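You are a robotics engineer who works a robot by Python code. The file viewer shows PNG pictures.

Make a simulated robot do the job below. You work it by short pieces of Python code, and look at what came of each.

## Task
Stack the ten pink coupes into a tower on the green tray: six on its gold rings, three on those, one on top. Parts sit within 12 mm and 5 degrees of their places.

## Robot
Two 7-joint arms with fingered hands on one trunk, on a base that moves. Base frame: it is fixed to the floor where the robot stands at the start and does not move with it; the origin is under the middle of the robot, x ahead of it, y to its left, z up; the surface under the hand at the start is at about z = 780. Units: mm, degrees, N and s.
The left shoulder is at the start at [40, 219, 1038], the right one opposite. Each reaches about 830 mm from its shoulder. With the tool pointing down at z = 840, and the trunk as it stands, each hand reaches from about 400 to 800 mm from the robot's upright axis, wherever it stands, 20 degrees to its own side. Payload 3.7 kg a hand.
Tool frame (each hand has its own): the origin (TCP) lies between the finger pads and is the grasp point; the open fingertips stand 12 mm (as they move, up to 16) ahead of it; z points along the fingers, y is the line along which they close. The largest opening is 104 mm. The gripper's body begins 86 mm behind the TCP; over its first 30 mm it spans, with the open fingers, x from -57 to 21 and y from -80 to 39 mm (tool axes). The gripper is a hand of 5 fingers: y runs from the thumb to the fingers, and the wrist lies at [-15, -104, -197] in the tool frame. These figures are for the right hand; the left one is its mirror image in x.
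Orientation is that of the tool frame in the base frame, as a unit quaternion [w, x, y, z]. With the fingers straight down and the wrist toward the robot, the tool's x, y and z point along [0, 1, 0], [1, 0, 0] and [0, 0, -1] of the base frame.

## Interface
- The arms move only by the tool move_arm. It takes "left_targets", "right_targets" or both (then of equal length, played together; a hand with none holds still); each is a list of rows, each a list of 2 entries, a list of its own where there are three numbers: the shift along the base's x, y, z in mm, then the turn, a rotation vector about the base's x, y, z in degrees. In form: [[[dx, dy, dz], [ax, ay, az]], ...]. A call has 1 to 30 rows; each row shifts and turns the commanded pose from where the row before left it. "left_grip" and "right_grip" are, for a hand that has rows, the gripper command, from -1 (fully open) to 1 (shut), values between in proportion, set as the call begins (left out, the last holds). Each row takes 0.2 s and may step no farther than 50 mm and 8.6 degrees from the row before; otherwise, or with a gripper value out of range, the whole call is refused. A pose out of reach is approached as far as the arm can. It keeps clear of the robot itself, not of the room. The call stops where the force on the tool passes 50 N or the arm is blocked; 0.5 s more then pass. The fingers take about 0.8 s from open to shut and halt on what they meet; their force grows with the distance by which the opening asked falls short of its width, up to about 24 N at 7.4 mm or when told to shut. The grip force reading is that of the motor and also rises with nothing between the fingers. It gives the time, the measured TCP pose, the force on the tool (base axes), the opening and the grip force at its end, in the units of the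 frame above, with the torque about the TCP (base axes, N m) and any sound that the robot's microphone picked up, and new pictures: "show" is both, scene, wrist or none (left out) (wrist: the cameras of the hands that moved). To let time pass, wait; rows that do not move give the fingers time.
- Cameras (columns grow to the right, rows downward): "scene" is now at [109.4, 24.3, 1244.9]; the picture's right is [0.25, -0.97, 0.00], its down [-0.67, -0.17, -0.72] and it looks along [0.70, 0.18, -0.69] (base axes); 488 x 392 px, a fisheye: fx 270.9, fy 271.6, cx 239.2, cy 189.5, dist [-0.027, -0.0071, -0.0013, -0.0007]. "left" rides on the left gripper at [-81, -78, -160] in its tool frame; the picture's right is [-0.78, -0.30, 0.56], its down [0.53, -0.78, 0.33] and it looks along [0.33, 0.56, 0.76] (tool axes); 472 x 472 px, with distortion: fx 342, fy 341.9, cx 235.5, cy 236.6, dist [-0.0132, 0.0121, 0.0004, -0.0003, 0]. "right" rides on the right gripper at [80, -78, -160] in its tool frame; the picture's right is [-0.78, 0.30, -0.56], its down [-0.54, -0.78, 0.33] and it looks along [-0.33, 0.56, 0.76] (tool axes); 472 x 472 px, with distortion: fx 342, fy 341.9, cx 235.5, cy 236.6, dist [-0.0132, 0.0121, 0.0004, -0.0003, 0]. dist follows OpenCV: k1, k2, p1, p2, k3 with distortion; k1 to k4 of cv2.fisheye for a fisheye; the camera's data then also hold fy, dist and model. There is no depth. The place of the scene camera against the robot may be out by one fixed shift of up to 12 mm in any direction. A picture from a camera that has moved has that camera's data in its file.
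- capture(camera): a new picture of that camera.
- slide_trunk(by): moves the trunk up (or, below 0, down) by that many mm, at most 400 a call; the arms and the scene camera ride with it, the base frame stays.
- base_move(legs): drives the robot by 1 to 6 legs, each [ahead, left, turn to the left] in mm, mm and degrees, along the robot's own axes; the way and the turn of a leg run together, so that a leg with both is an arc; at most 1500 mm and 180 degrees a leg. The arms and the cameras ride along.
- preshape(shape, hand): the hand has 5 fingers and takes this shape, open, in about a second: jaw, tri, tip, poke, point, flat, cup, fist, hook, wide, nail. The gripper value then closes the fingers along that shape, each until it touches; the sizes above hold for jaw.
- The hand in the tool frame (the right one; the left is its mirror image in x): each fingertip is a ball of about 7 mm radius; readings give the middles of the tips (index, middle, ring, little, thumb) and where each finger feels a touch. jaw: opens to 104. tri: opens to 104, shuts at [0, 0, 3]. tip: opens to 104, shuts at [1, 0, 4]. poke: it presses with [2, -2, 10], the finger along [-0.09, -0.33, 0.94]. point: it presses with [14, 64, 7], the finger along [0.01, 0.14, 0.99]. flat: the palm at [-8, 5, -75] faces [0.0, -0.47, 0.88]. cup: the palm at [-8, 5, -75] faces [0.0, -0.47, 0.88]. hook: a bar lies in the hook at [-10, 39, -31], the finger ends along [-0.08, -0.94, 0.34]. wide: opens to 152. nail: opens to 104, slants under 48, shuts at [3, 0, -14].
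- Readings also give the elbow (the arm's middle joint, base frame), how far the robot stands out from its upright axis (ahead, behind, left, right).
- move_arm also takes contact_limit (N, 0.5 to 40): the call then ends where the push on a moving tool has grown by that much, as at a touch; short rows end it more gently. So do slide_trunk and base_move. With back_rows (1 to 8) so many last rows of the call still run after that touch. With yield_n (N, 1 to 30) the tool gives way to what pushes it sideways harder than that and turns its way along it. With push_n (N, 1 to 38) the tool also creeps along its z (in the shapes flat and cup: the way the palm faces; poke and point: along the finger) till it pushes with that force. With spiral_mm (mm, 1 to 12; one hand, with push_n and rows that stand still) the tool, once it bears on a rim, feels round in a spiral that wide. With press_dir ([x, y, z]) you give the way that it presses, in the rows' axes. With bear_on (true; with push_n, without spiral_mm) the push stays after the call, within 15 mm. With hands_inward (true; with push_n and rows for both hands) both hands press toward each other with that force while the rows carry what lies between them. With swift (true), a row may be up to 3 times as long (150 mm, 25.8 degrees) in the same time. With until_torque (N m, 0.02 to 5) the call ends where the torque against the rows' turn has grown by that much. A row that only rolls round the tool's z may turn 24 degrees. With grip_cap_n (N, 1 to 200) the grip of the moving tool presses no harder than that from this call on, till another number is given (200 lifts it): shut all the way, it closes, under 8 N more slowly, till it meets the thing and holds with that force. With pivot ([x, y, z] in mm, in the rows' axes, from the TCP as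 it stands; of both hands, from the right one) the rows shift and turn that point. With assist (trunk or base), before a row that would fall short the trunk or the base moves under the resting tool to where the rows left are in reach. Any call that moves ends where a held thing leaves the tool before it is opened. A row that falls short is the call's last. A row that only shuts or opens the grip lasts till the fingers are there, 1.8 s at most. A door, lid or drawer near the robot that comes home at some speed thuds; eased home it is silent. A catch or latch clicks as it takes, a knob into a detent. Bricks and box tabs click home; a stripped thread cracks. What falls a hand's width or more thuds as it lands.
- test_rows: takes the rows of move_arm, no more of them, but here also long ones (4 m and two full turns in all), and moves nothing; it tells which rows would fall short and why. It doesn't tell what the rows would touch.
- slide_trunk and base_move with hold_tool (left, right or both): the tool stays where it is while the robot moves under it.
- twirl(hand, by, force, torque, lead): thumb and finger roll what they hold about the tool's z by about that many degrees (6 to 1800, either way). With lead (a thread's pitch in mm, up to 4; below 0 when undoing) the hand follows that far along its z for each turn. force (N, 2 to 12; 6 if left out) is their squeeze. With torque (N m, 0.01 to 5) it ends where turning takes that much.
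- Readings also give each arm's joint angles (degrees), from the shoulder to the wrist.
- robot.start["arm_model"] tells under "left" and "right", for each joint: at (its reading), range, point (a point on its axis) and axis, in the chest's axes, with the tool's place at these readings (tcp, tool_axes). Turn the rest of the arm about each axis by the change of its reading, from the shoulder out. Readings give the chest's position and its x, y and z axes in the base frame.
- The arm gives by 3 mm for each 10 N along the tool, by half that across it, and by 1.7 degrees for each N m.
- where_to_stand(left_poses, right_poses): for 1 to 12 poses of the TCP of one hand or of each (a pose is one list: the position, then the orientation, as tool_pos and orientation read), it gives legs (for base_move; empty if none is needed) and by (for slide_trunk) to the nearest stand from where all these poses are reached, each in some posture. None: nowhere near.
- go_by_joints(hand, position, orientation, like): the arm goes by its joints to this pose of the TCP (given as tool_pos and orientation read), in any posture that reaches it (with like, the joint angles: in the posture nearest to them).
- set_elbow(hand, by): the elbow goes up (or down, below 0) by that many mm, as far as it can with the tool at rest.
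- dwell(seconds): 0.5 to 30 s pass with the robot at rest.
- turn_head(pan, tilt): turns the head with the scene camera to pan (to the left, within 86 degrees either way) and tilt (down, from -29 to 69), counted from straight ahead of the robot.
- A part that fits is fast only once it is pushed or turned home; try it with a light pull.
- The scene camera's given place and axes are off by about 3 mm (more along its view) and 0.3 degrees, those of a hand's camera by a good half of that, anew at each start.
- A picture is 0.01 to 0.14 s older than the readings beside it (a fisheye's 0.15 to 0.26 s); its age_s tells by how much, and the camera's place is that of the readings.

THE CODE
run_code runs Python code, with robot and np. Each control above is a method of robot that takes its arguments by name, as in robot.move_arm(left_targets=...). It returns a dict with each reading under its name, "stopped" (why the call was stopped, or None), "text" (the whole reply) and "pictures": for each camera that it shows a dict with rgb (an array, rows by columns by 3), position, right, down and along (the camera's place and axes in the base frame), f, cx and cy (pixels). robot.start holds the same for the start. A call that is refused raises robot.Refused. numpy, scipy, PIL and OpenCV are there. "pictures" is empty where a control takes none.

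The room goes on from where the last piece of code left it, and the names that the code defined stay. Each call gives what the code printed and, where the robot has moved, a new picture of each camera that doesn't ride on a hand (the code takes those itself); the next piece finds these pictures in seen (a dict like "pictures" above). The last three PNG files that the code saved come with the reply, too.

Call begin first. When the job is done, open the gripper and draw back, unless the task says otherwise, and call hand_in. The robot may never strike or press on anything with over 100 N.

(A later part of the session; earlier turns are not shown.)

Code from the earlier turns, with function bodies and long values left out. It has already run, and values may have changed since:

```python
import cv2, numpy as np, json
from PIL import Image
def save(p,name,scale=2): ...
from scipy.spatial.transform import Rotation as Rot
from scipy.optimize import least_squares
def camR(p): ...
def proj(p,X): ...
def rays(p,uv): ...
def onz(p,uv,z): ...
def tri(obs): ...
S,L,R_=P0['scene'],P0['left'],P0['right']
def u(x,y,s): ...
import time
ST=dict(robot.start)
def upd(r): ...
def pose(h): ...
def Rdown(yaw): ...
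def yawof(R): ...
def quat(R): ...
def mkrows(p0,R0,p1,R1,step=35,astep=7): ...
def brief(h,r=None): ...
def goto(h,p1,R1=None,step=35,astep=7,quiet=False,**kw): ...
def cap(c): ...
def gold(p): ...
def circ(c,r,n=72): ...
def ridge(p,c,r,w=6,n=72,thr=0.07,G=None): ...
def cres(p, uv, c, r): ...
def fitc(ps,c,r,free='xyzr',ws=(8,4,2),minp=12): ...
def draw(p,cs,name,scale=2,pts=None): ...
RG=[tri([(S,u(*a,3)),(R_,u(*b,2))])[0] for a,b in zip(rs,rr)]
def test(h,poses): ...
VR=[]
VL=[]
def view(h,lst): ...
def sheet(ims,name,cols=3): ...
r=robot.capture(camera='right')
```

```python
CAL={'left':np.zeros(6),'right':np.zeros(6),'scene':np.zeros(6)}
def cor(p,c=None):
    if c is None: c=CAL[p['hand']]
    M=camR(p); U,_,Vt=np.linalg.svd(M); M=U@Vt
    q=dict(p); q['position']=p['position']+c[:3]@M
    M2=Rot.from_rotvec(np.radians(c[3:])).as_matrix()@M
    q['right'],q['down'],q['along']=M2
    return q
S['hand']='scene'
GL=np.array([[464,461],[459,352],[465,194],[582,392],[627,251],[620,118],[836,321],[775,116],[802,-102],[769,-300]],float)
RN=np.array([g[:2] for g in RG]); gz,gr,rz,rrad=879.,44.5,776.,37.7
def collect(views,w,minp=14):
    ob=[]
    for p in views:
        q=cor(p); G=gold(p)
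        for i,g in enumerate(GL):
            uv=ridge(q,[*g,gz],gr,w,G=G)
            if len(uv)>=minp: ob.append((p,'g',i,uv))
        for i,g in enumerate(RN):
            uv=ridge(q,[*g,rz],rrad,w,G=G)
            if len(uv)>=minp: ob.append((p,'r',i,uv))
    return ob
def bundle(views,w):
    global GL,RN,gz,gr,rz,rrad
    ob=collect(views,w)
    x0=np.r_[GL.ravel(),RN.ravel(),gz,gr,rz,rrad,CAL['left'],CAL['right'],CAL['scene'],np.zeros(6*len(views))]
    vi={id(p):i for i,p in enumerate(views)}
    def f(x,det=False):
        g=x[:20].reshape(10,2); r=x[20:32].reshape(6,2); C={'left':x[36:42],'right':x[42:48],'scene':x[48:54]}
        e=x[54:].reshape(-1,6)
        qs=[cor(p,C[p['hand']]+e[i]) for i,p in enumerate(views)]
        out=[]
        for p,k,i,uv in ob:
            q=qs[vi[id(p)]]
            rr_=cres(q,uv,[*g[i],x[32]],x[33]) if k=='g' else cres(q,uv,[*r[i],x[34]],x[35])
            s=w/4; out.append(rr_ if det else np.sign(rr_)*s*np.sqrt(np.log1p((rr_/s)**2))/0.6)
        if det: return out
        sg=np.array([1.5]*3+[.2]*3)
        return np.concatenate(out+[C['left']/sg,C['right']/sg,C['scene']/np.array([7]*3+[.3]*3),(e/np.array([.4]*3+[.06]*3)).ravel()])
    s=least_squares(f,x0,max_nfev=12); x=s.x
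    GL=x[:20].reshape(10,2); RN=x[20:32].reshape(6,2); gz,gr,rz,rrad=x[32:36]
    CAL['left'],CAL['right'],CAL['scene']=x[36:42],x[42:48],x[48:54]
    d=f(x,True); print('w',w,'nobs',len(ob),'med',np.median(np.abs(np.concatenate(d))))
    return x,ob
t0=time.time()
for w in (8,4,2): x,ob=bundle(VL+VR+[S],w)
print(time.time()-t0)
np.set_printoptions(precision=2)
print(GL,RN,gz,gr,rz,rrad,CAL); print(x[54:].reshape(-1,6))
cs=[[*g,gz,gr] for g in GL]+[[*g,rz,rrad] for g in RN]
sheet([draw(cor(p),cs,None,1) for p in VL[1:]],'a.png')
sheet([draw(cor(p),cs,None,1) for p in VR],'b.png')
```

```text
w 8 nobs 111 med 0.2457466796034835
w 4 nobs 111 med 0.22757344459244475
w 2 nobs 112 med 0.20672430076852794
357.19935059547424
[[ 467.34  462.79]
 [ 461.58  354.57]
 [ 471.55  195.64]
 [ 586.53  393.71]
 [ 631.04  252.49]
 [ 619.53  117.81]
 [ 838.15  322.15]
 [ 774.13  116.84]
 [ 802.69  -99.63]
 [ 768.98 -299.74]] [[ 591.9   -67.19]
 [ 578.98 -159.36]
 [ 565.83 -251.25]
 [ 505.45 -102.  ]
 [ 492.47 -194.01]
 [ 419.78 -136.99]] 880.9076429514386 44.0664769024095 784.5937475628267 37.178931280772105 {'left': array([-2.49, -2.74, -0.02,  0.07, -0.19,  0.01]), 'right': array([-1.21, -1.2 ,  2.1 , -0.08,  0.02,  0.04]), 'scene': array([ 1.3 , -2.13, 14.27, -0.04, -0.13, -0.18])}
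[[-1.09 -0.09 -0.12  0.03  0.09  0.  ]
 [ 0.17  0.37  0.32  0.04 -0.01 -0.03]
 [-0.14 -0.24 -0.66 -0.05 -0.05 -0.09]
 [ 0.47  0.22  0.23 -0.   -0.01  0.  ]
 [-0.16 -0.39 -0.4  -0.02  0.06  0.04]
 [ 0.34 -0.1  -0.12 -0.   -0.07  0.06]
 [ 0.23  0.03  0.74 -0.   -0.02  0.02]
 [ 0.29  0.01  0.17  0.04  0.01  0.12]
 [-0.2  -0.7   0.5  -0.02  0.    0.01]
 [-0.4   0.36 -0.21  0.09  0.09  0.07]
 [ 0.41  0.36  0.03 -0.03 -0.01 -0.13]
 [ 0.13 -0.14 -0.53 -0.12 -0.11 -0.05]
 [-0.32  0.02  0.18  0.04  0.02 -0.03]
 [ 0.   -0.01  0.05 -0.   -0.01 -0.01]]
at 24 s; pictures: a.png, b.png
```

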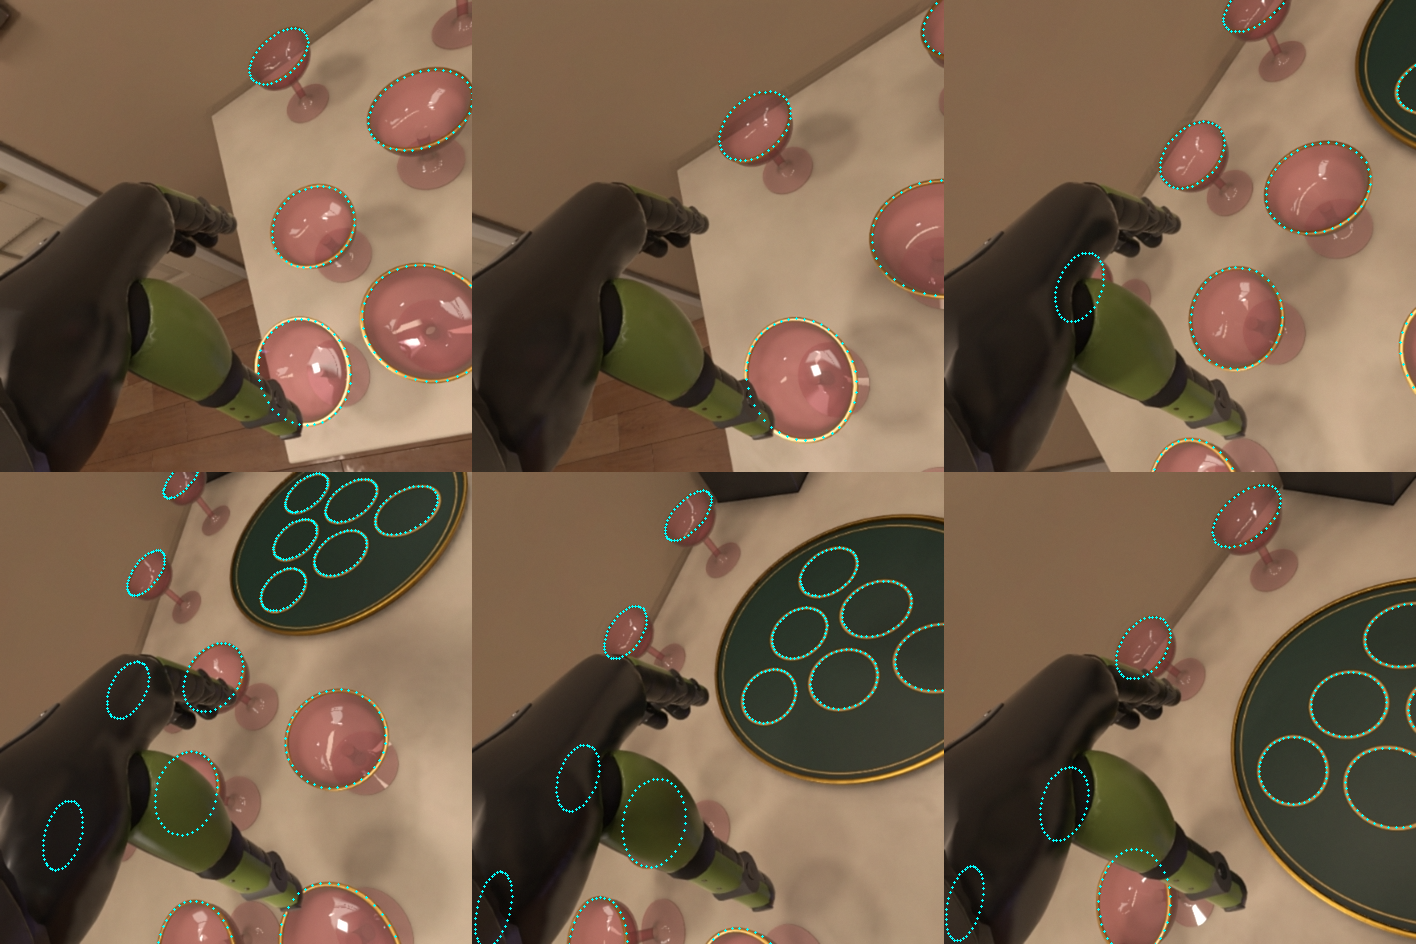

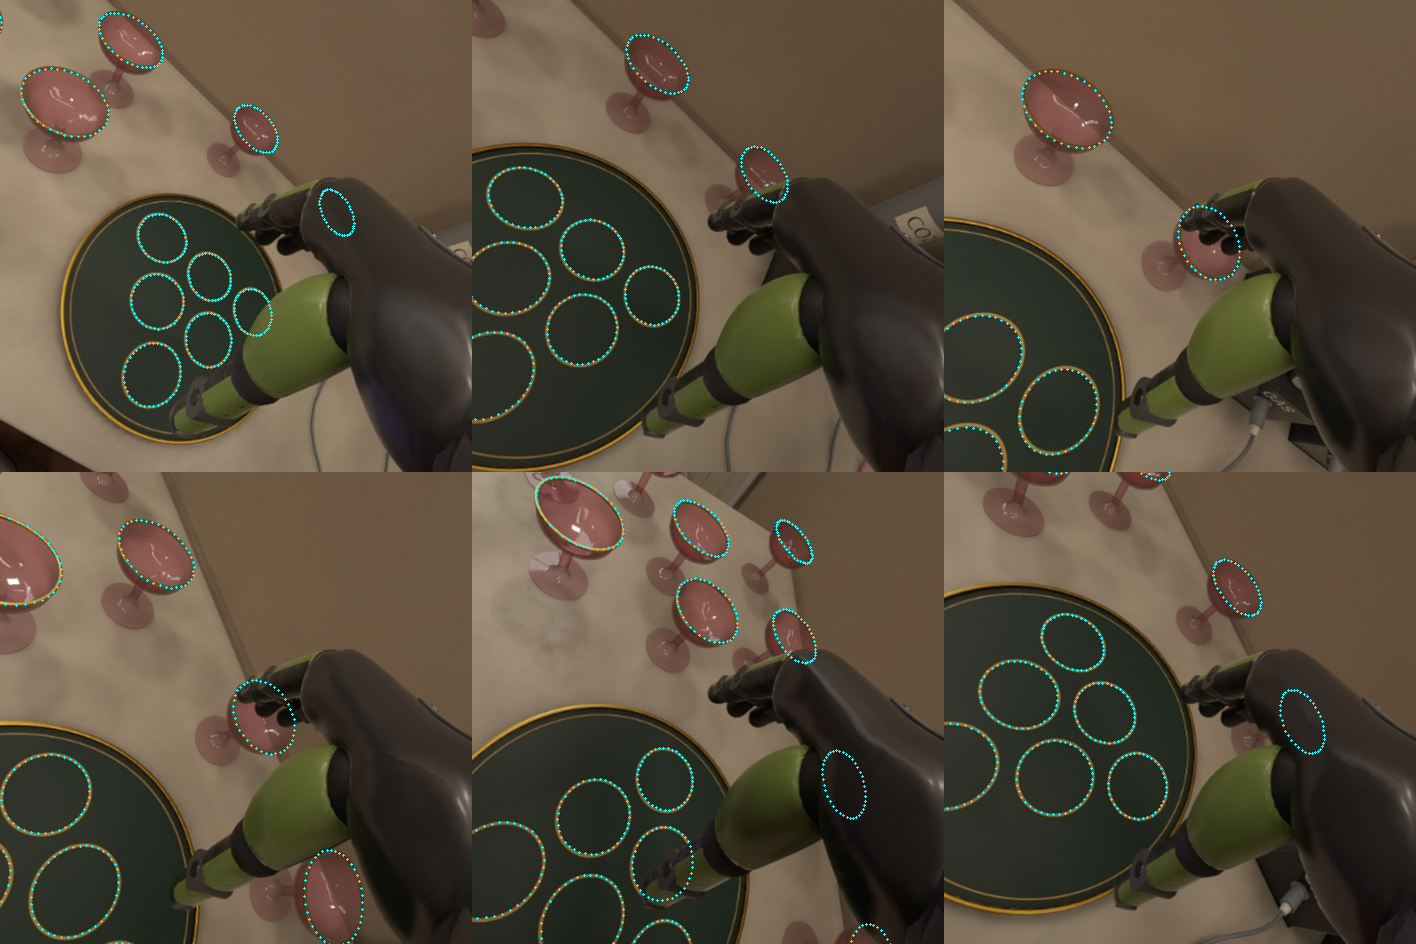

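```python
def crop(p,X,half=60,scale=6,cs=(),pts=None,n=60):
    c=proj(p,X)[0]; M=np.array([[scale,0,-(c[0]-half)*scale],[0,scale,-(c[1]-half)*scale]])
    im=cv2.warpAffine(p['rgb'],M,(2*half*scale,2*half*scale),flags=cv2.INTER_CUBIC)
    for k in cs:
        for a in proj(p,circ(k[:3],k[3],n)):
            b=M@[*a,1]; cv2.circle(im,(int(round(b[0])),int(round(b[1]))),1,(0,255,255),-1)
    if pts is not None:
        for a in proj(p,pts):
            b=M@[*a,1]; cv2.circle(im,(int(round(b[0])),int(round(b[1]))),3,(255,0,0),-1)
    return im
def rectside(p,g,z0=765,z1=900,sc=5,hw=65):
    d=np.array([*g,0])-p['position']; d[2]=0; d/=np.linalg.norm(d); e=np.array([d[1],-d[0],0])
    U,Z=np.meshgrid(np.arange(-hw,hw,1/sc),np.arange(z1,z0,-1/sc))
    X=np.array([*g,0])+U[...,None]*e+Z[...,None]*np.array([0,0,1.])
    uv=proj(p,X.reshape(-1,3)).reshape(*U.shape,2).astype(np.float32)
    im=cv2.remap(p['rgb'],uv[...,0],uv[...,1],cv2.INTER_CUBIC)
    for z in range(int(np.ceil(z0/10))*10,z1,10):
        y=int((z1-z)*sc); im[y:y+1,::6]=(0,255,255); cv2.putText(im,str(z),(0,y),0,.4,(0,255,255))
    for k in range(-60,61,10): im[::6,int((k+hw)*sc)]=(0,255,255)
    return im
sheet([rectside(cor(VR[4]),GL[4]),rectside(cor(VL[4]),GL[8]),rectside(cor(VL[6]),GL[9]),rectside(cor(S),GL[7])],'a.png',2)
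sheet([crop(cor(p),[*GL[i],800],50,6,[[*GL[i],780,35],[*GL[i],gz,gr]]) for p,i in [(VR[4],2),(VR[0],5),(VL[0],4),(VR[2],8)]],'b.png',2)
```

```text
at 24 s; pictures: a.png, b.png
```

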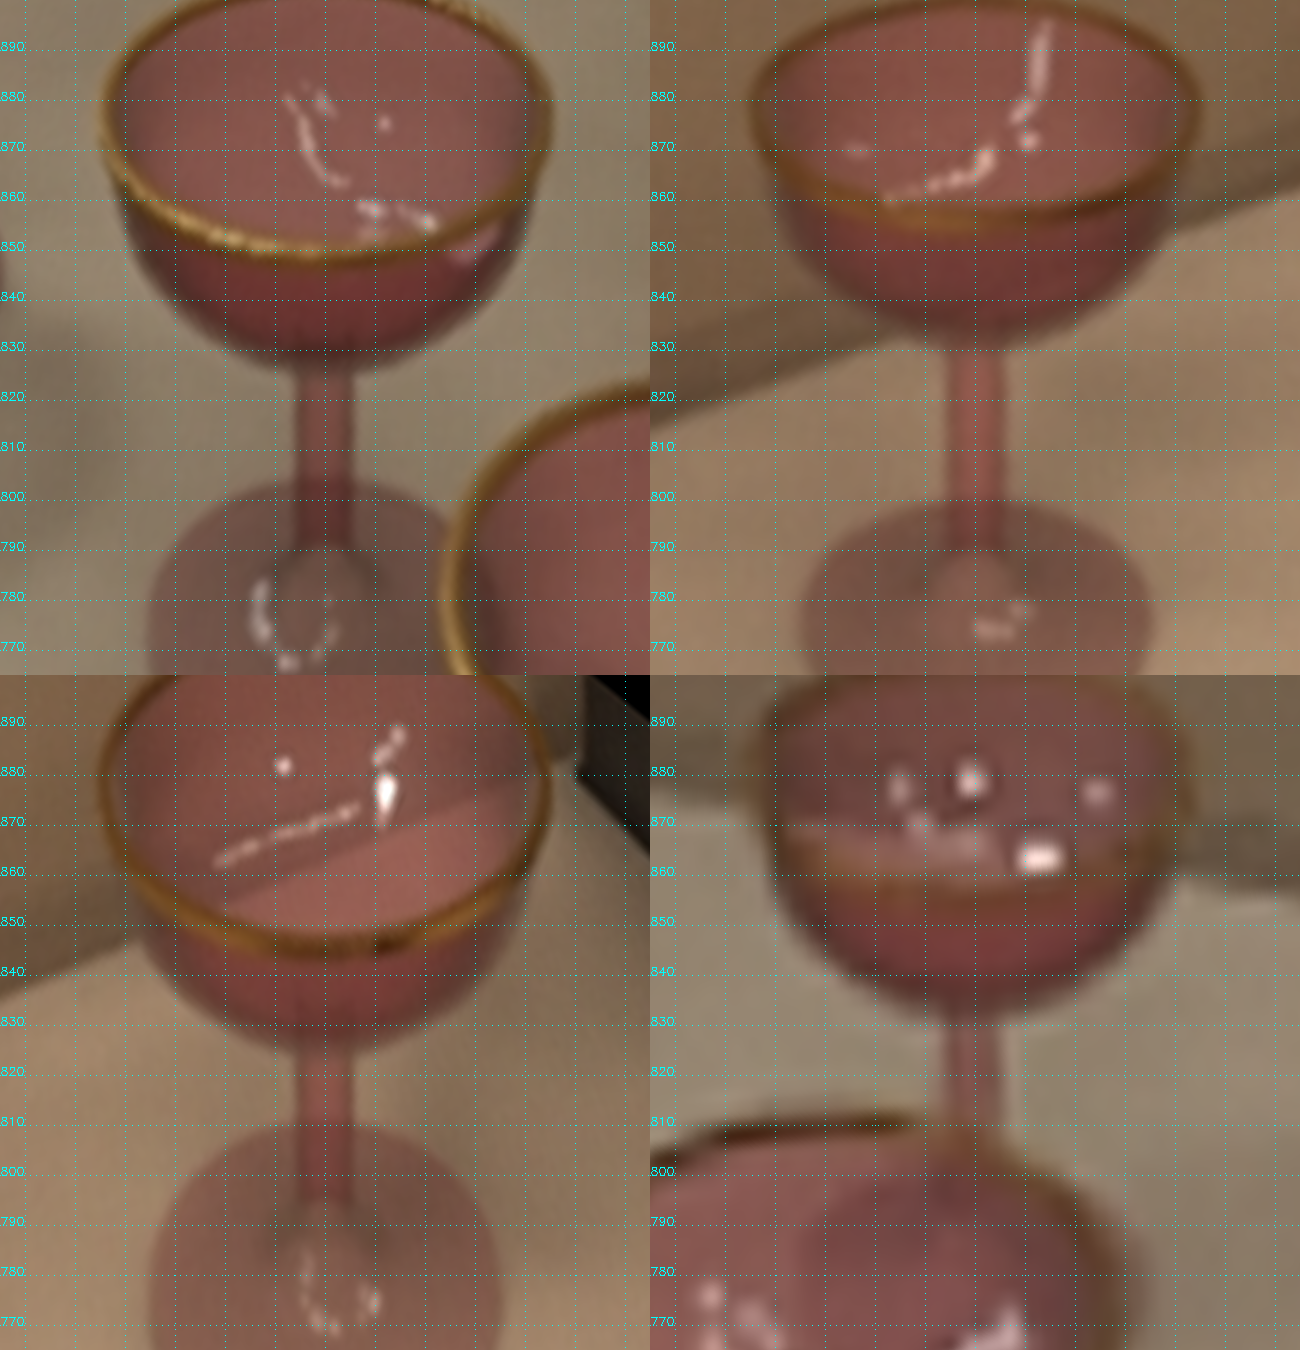

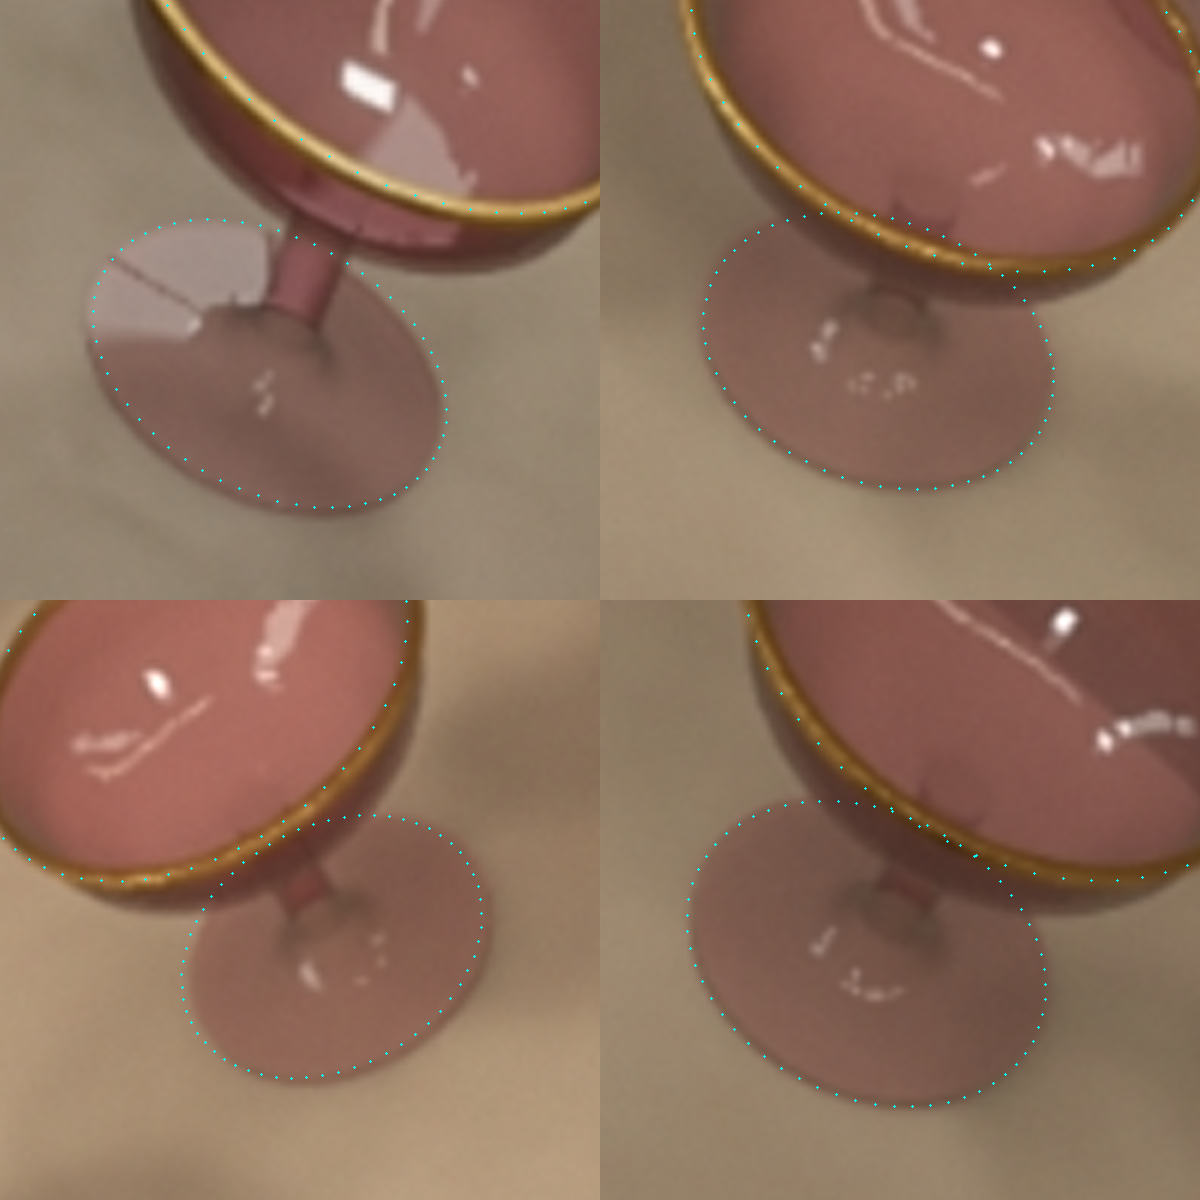

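```python
np.set_printoptions(precision=1)
goto('left',[480,200,1020],Rdown(-20))
r=upd(robot.preshape(shape='tri',hand='left')); print(r['text'])
ims=[cap('left')['rgb']]
for g in (-0.85,-0.7,-0.55,-1):
    r=upd(robot.move_arm(left_targets=[[[0,0,0],[0,0,0]]],left_grip=g)); print(g,r['left_opening'],r['left_fingertips'],r['t'])
    if g==-0.7: ims.append(cap('left')['rgb'])
sheet(ims,'a.png',2)
save(cap('scene'),'b.png',3)
```

```text
left t 25.9 [ 479.5  200.1 1021.9] yaw -20.1 tilt 0.3 F [-0.5, 0.5, -0.1] op 103.8 gf 0.0 stop None
t: 26.8
left_tool_pos: [479.9, 199.6, 1022.3]
left_orientation: [0.001, 0.82, 0.573, 0.001]
left_ft_force: [0.2, -0.4, 0.2]
left_ft_torque: [0.0, -0.01, -0.02]
left_opening: 102.0
left_gripper_force: 0.0
left_shape: tri
left_fingertips: [[-8.2, 58.1, 3.2], [8.5, 58.3, 4.0], [25.4, -7.2, -52.9], [36.2, -9.0, -54.2], [0.3, -59.0, 2.4]]
left_joint angles: [81.1, 46.5, -42.8, 109.3, 73.5, -100.3, 32.0]
left_elbow: [268.8, 438.3, 1028.9]
right_tool_pos: [400.2, -330.9, 1050.1]
right_orientation: [-0.003, 0.706, 0.708, 0.0]
right_ft_force: [0.4, 0.5, -0.3]
right_ft_torque: [-0.03, -0.04, 0.01]
right_opening: 103.7
right_gripper_force: 0.1
right_shape: jaw
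right_fingertips: [[6.3, 58.2, 3.3], [-10.8, 59.5, 4.4], [-27.5, 59.6, -0.2], [-43.0, 56.4, -18.8], [-0.2, -59.3, 1.6]]
right_joint angles: [128.6, 77.1, -90.5, 118.3, 91.0, -90.8, 41.2]
right_elbow: [113.0, -525.5, 1105.6]
trunk travel left (down, up): [-287.0, 185.0]
robot x, y, heading: [0.6, -1.5, 0.0]
stands out: [557.0, 405.0, 518.0, 591.0]
chest position: [0.9, -0.5, 1047.2]
chest axes: [[1.0, 0.0, -0.001], [0.0, 1.0, 0.0005], [0.001, -0.0005, 1.0]]
head pan, tilt: [14.4, 43.6]
-0.85 96.3 [[-9.4, 54.7, 4.0], [8.7, 55.2, 3.9], [25.2, -7.2, -55.7], [35.6, -7.6, -61.3], [-0.4, -54.6, 3.2]] 27.6
-0.7 87.2 [[-8.1, 50.1, 3.7], [9.0, 49.8, 4.5], [25.2, -7.2, -55.7], [36.8, -9.4, -61.7], [-0.2, -50.0, 3.1]] 28.5
-0.55 79.6 [[-8.3, 46.8, 3.4], [9.1, 46.2, 4.6], [25.2, -7.2, -55.7], [35.7, -8.2, -62.0], [0.7, -47.5, 2.6]] 29.4
-1 96.6 [[-9.6, 59.3, 2.8], [9.3, 58.7, 4.7], [25.7, -7.4, -55.4], [35.7, -8.2, -62.0], [0.1, -60.3, 1.2]] 34.6
at 35 s; pictures: scene, a.png, b.png
```

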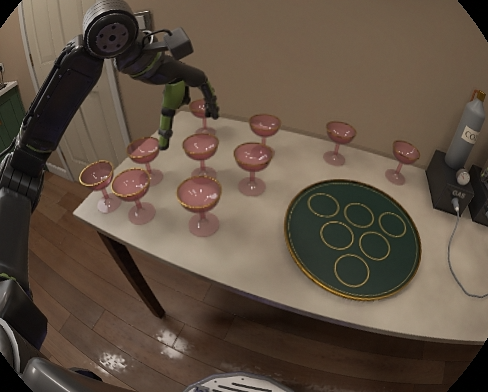

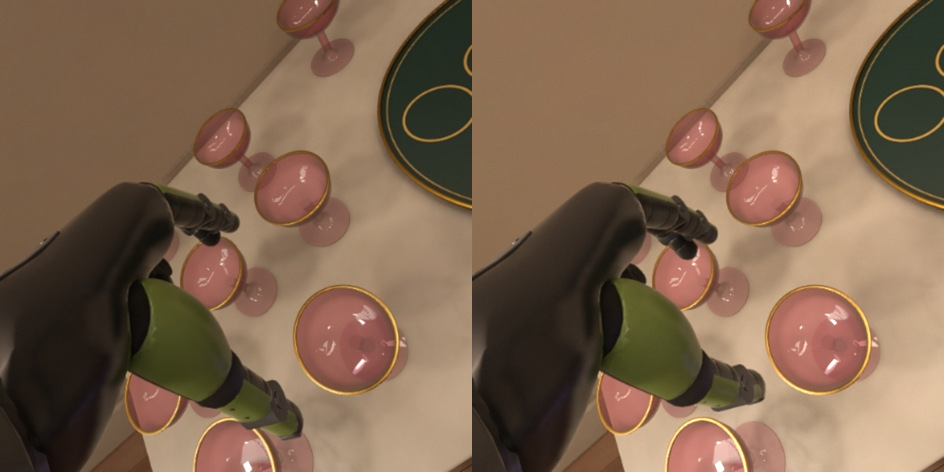

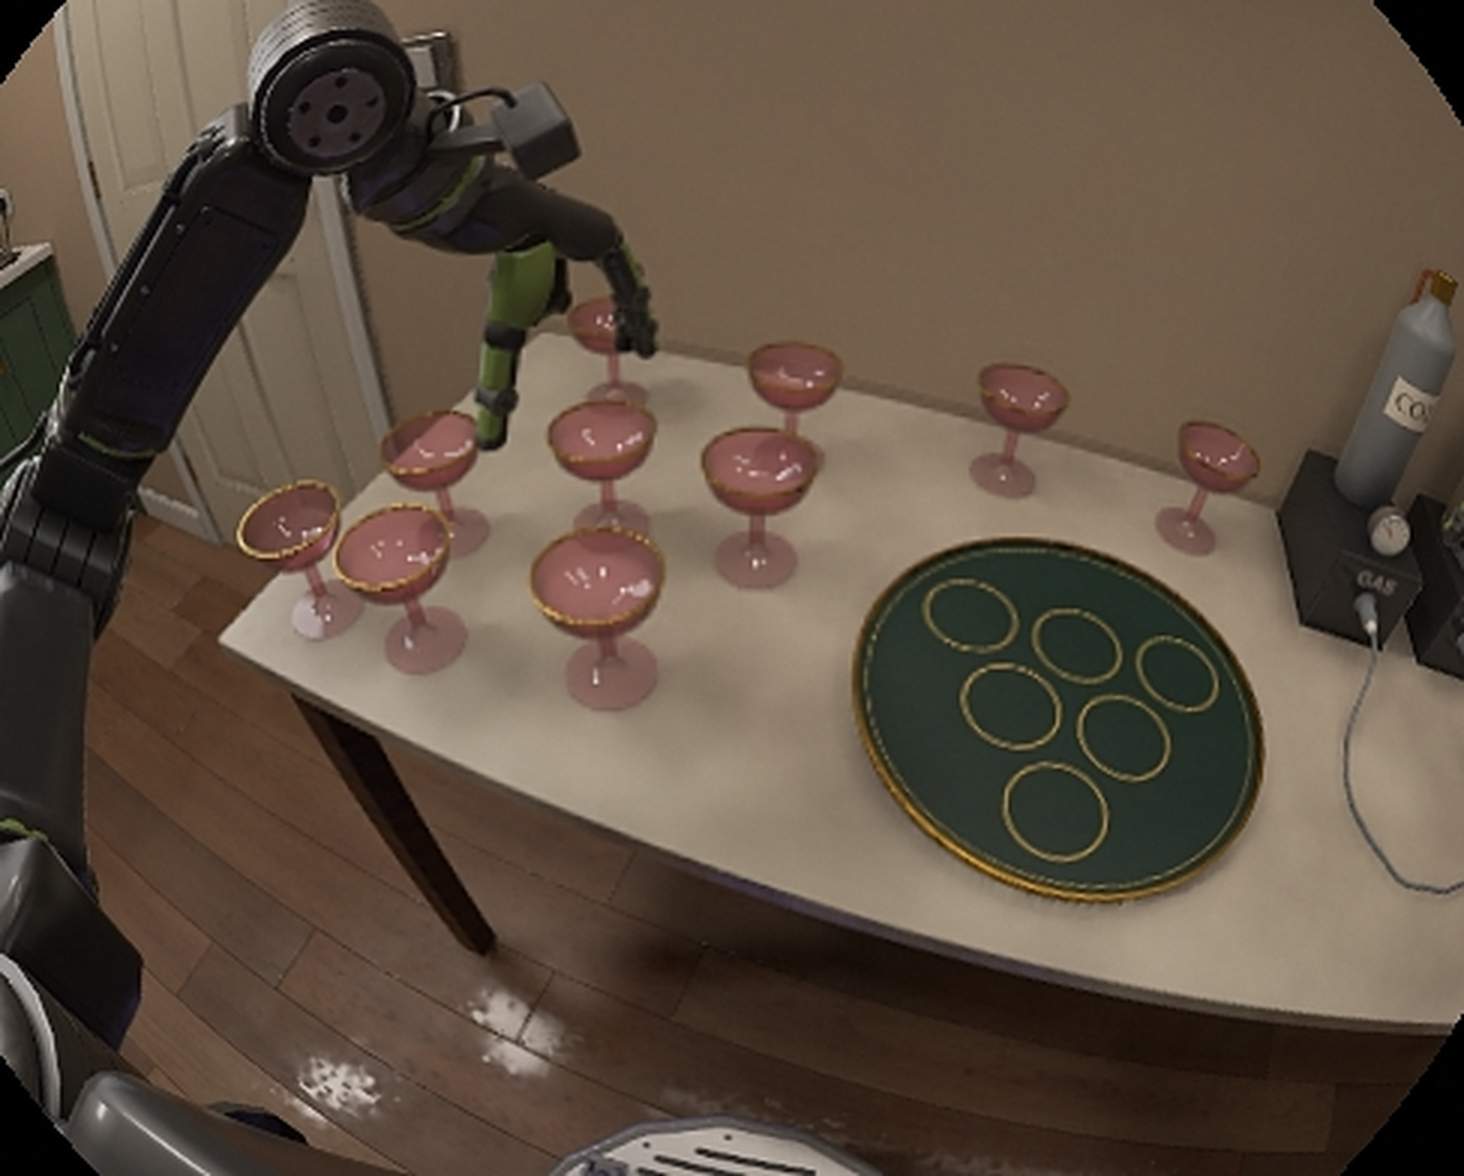

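```python
CEN=RN.mean(0); TG={k:CEN+(RN[i]-CEN)*1.015 for i,k in enumerate('ABCDEF')}
print(TG)
def tt(h,xy,yaw,zs=(1020,880)):
    t=test(h,[([*xy,z],Rdown(yaw)) for z in zs]); print(h,xy,yaw,t['text'].split('\n'+h+' fingertips')[0][:400])
for k,y in [('B',-38),('E',-38),('D',22),('A',-38),('F',-98),('C',22)]: tt('left',TG[k],y)
for k,y in [('C',22),('D',22),('E',82),('F',82),('B',-38)]: tt('right',TG[k],y)
for i in range(8): tt('left',GL[i],0)
for i in (8,9): tt('right',GL[i],10)
```

```text
{'A': array([592.9, -65.9]), 'B': array([ 579.8, -159.5]), 'C': array([ 566.4, -252.7]), 'D': array([ 505.1, -101.3]), 'E': array([ 492. , -194.6]), 'F': array([ 418.2, -136.8])}
left [ 579.8 -159.5] -38 every row is in reach
left [ 492.  -194.6] -38 every row is in reach
left [ 505.1 -101.3] 22 every row is in reach
left [592.9 -65.9] -38 every row is in reach
left [ 418.2 -136.8] -98 every row is in reach
left [ 566.4 -252.7] 22 left hand would fall short: row 1, 2 (row 1: joint 2 at its end (1 is at the shoulder); short by 90.0 mm and 8.0 degrees; no clear posture reaches the last pose from here; it does with the base 71.0 mm ahead and -71.0 to the left; it does with the tool turned by [-28.0, -11.0, 0.0] degrees about the base axes; with assist the robot looks for a place from which the rows are in reach)
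right [ 566.4 -252.7] 22 every row is in reach
right [ 505.1 -101.3] 22 every row is in reach
right [ 492.  -194.6] 82 every row is in reach
right [ 418.2 -136.8] 82 every row is in reach
right [ 579.8 -159.5] -38 every row is in reach
left [467.3 462.8] 0 every row is in reach
left [461.6 354.6] 0 every row is in reach
left [471.5 195.6] 0 every row is in reach
left [586.5 393.7] 0 every row is in reach
left [631.  252.5] 0 every row is in reach
left [619.5 117.8] 0 every row is in reach
left [838.2 322.1] 0 left hand would fall short: row 1, 2 (row 1: the arm is stretched; short by 122.0 mm and 6.0 degrees; no clear posture reaches the last pose from here; it does with the base 200.0 mm ahead and 0.0 to the left; with assist the robot looks for a place from which the rows are in reach)
left [774.1 116.8] 0 left hand would fall short: row 1, 2 (row 1: the arm is stretched; short by 48.0 mm and 3.0 degrees; no clear posture reaches the last pose from here; it does with the base 100.0 mm ahead and 0.0 to the left; it does with the tool turned by [0.0, -30.0, 0.0] degrees about the base axes; with assist the robot looks for a place from which the rows are in reach)
right [802.7 -99.6] 10 right hand would fall short: row 1, 2 (row 1: the arm is stretched; short by 88.0 mm and 2.0 degrees; no clear posture reaches the last pose from here; it does with the base 100.0 mm ahead and 0.0 to the left; with assist the robot looks for a place from which the rows are in reach)
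right [ 769.  -299.7] 10 right hand would fall short: row 1, 2 (row 1: the arm is stretched; short by 51.0 mm and 1.0 degrees; no clear posture reaches the last pose from here; it does with the base 100.0 mm ahead and 0.0 to the left; it does with the tool turned by [5.0, -30.0, 0.0] degrees about the base axes; with assist the robot looks for a place from which the rows are in reach)
at 41 s; pictures: scene
```

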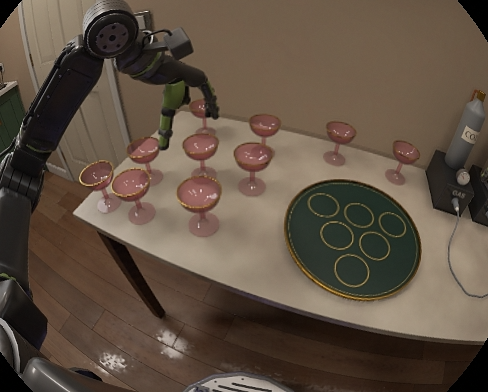

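```python
def rest(s=0.5): return upd(robot.dwell(seconds=s))
def shot(h):
    p=cap(h); p['hand']=h
    if h!='scene': p['tool']=pose(h)
    return cor(p)
def settle(h,p1,R1,tol=0.7,n=3,**kw):
    for i in range(n):
        rest(); p,R=pose(h); e=np.array(p1)-p; a=np.degrees((R1*R.inv()).magnitude())
        if np.linalg.norm(e)<tol and a<0.5: break
        r=goto(h,p1,R1,quiet=True,**kw)
        if r['stopped']: break
    else: rest()
goto('left',[*GL[2],935],Rdown(-20),left_grip=-1)
settle('left',[*GL[2],935],Rdown(-20)); brief('left'); print(ST['left_fingertips'],ST['left_elbow'])
q=shot('left')
print(fitc([q],[*GL[2],gz],gr,'xy'),fitc([q],[*GL[2],gz],gr,'xyz'))
def tipsW(h):
    p,R=pose(h); return p+R.apply(np.array(ST[h+'_fingertips']))
draw(q,[[*GL[2],gz,gr]],'a.png',2,tipsW('left'));
```

```text
left t 43.8 [471.9 196.9 935.7] yaw -20.0 tilt 0.2 F [-0.3, 0.4, 0.0] op 96.6 gf 0.1 stop None
left t 45.8 [471.1 195.5 934.5] yaw -20.2 tilt 0.4 F [0.0, 0.7, 0.4] op 96.6 gf 0.0 stop None
[[-9.6, 59.3, 2.8], [9.3, 58.7, 4.7], [25.7, -7.4, -55.4], [35.7, -8.2, -62.0], [0.1, -60.3, 1.2]] [244.0, 459.2, 976.8]
(array([472. , 195.6, 880.9,  44.1]), ([70], 0.27)) (array([472.5, 195.8, 879.8,  44.1]), ([70], 0.13))
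at 46 s; pictures: scene, a.png
```

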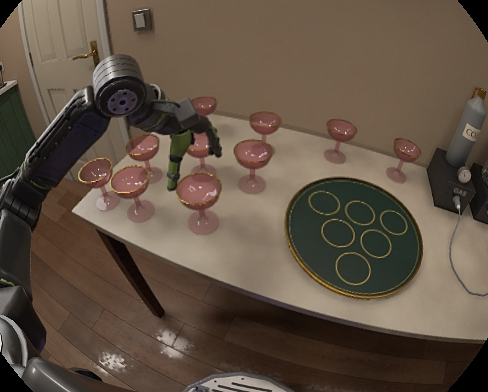

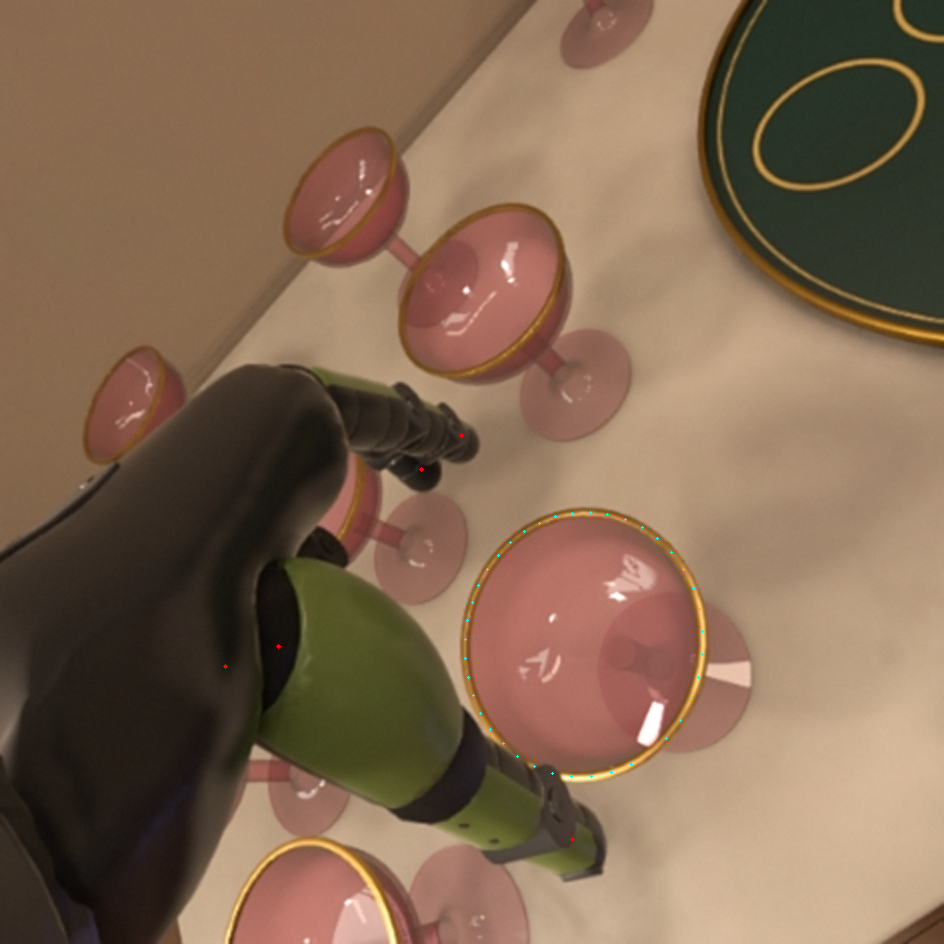

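```python
g=np.array([472.2,195.7])
goto('left',[*g,900],Rdown(-20),step=15)
settle('left',[*g,900],Rdown(-20))
goto('left',[*g,877],Rdown(-20),step=2.5,contact_limit=2.5)
rest(); brief('left'); print(ST['left_fingertips'],ST['left_elbow'])
q=shot('left')
print(fitc([q],[*GL[2],gz],gr,'xy'),fitc([q],[*GL[2],gz],gr,'xyz'))
draw(q,[[*g,gz,gr]],'a.png',2,tipsW('left'))
s=shot('scene'); Image.fromarray(crop(s,[*g,870],55,8,pts=tipsW('left'))).save('b.png')
```

```text
left t 49.1 [470.4 195.5 899.5] yaw -19.6 tilt 0.1 F [0.2, -0.5, 0.9] op 96.6 gf 0.0 stop None
left t 56.4 [472.4 195.9 877.6] yaw -19.8 tilt 0.1 F [-0.6, 0.5, -0.3] op 96.6 gf 0.1 stop None
left t 57.0 [472.4 195.9 877.7] yaw -19.8 tilt 0.1 F [0.3, -0.2, 0.4] op 96.6 gf 0.1 stop None
[[-9.6, 59.3, 2.8], [9.3, 58.7, 4.7], [25.7, -7.4, -55.4], [35.7, -8.2, -62.0], [0.1, -60.3, 1.2]] [222.7, 464.5, 954.0]
(None, None) (None, None)
at 58 s; pictures: scene, a.png, b.png
```

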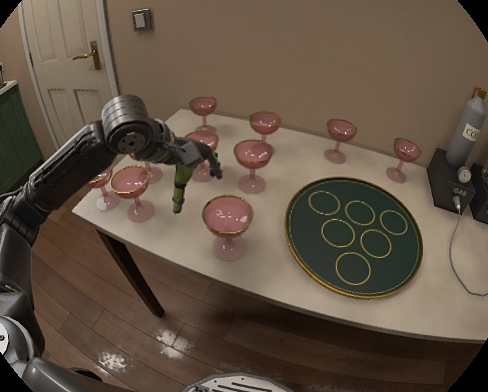

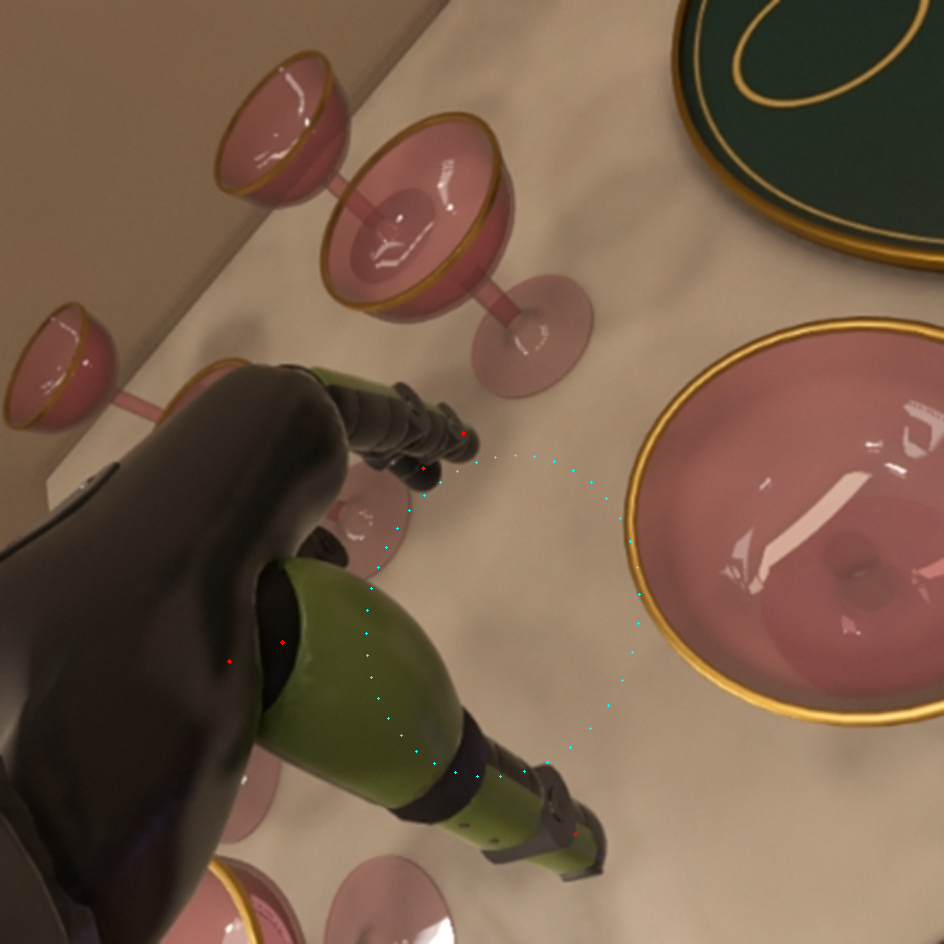

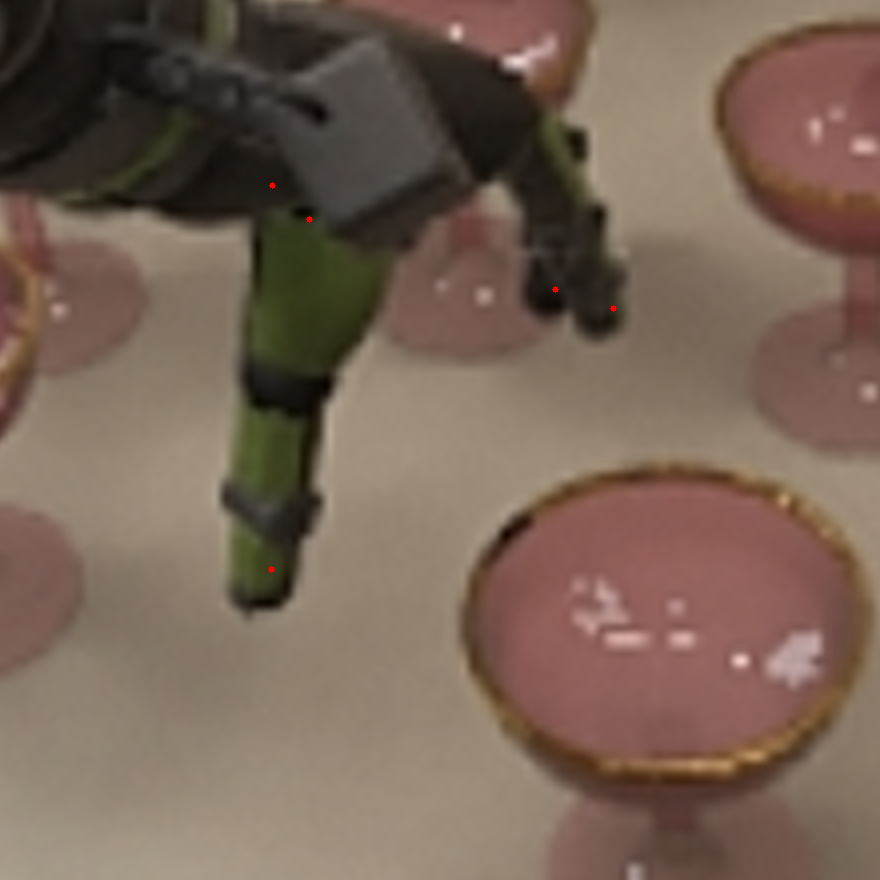

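```python
q_low=q
e=onz(q,u(860,520,2),gz)[0]; print(e); print(fitc([q],e,gr,'xy',ws=(14,8,4,2)))
goto('left',[*g,960],Rdown(-20),step=15); rest()
q=shot('left'); s=shot('scene')
x,inf=fitc([q],e,gr,'xy',ws=(14,8,4,2)); print(x,inf,fitc([q],x[:3],gr,'xyz'))
GL[2]=x[:2]
cs=[[*g_,gz,gr] for g_ in GL]+[[*g_,rz,rrad] for g_ in RN]
draw(q,cs,'a.png',2); draw(s,cs,'b.png',3);
```

```text
[415.6 120.7 880.9]
(array([424.5, 122.6, 880.9,  44.1]), ([36], 0.24))
left t 62.0 [471.6 196.2 958.9] yaw -20.2 tilt 0.2 F [0.4, -0.3, 0.7] op 96.6 gf 0.0 stop None
[423.6 122.5 880.9  44.1] ([46], 0.16) (array([422.3, 122.6, 883.8,  44.1]), ([46], 0.18))
at 63 s; pictures: scene, a.png, b.png
```

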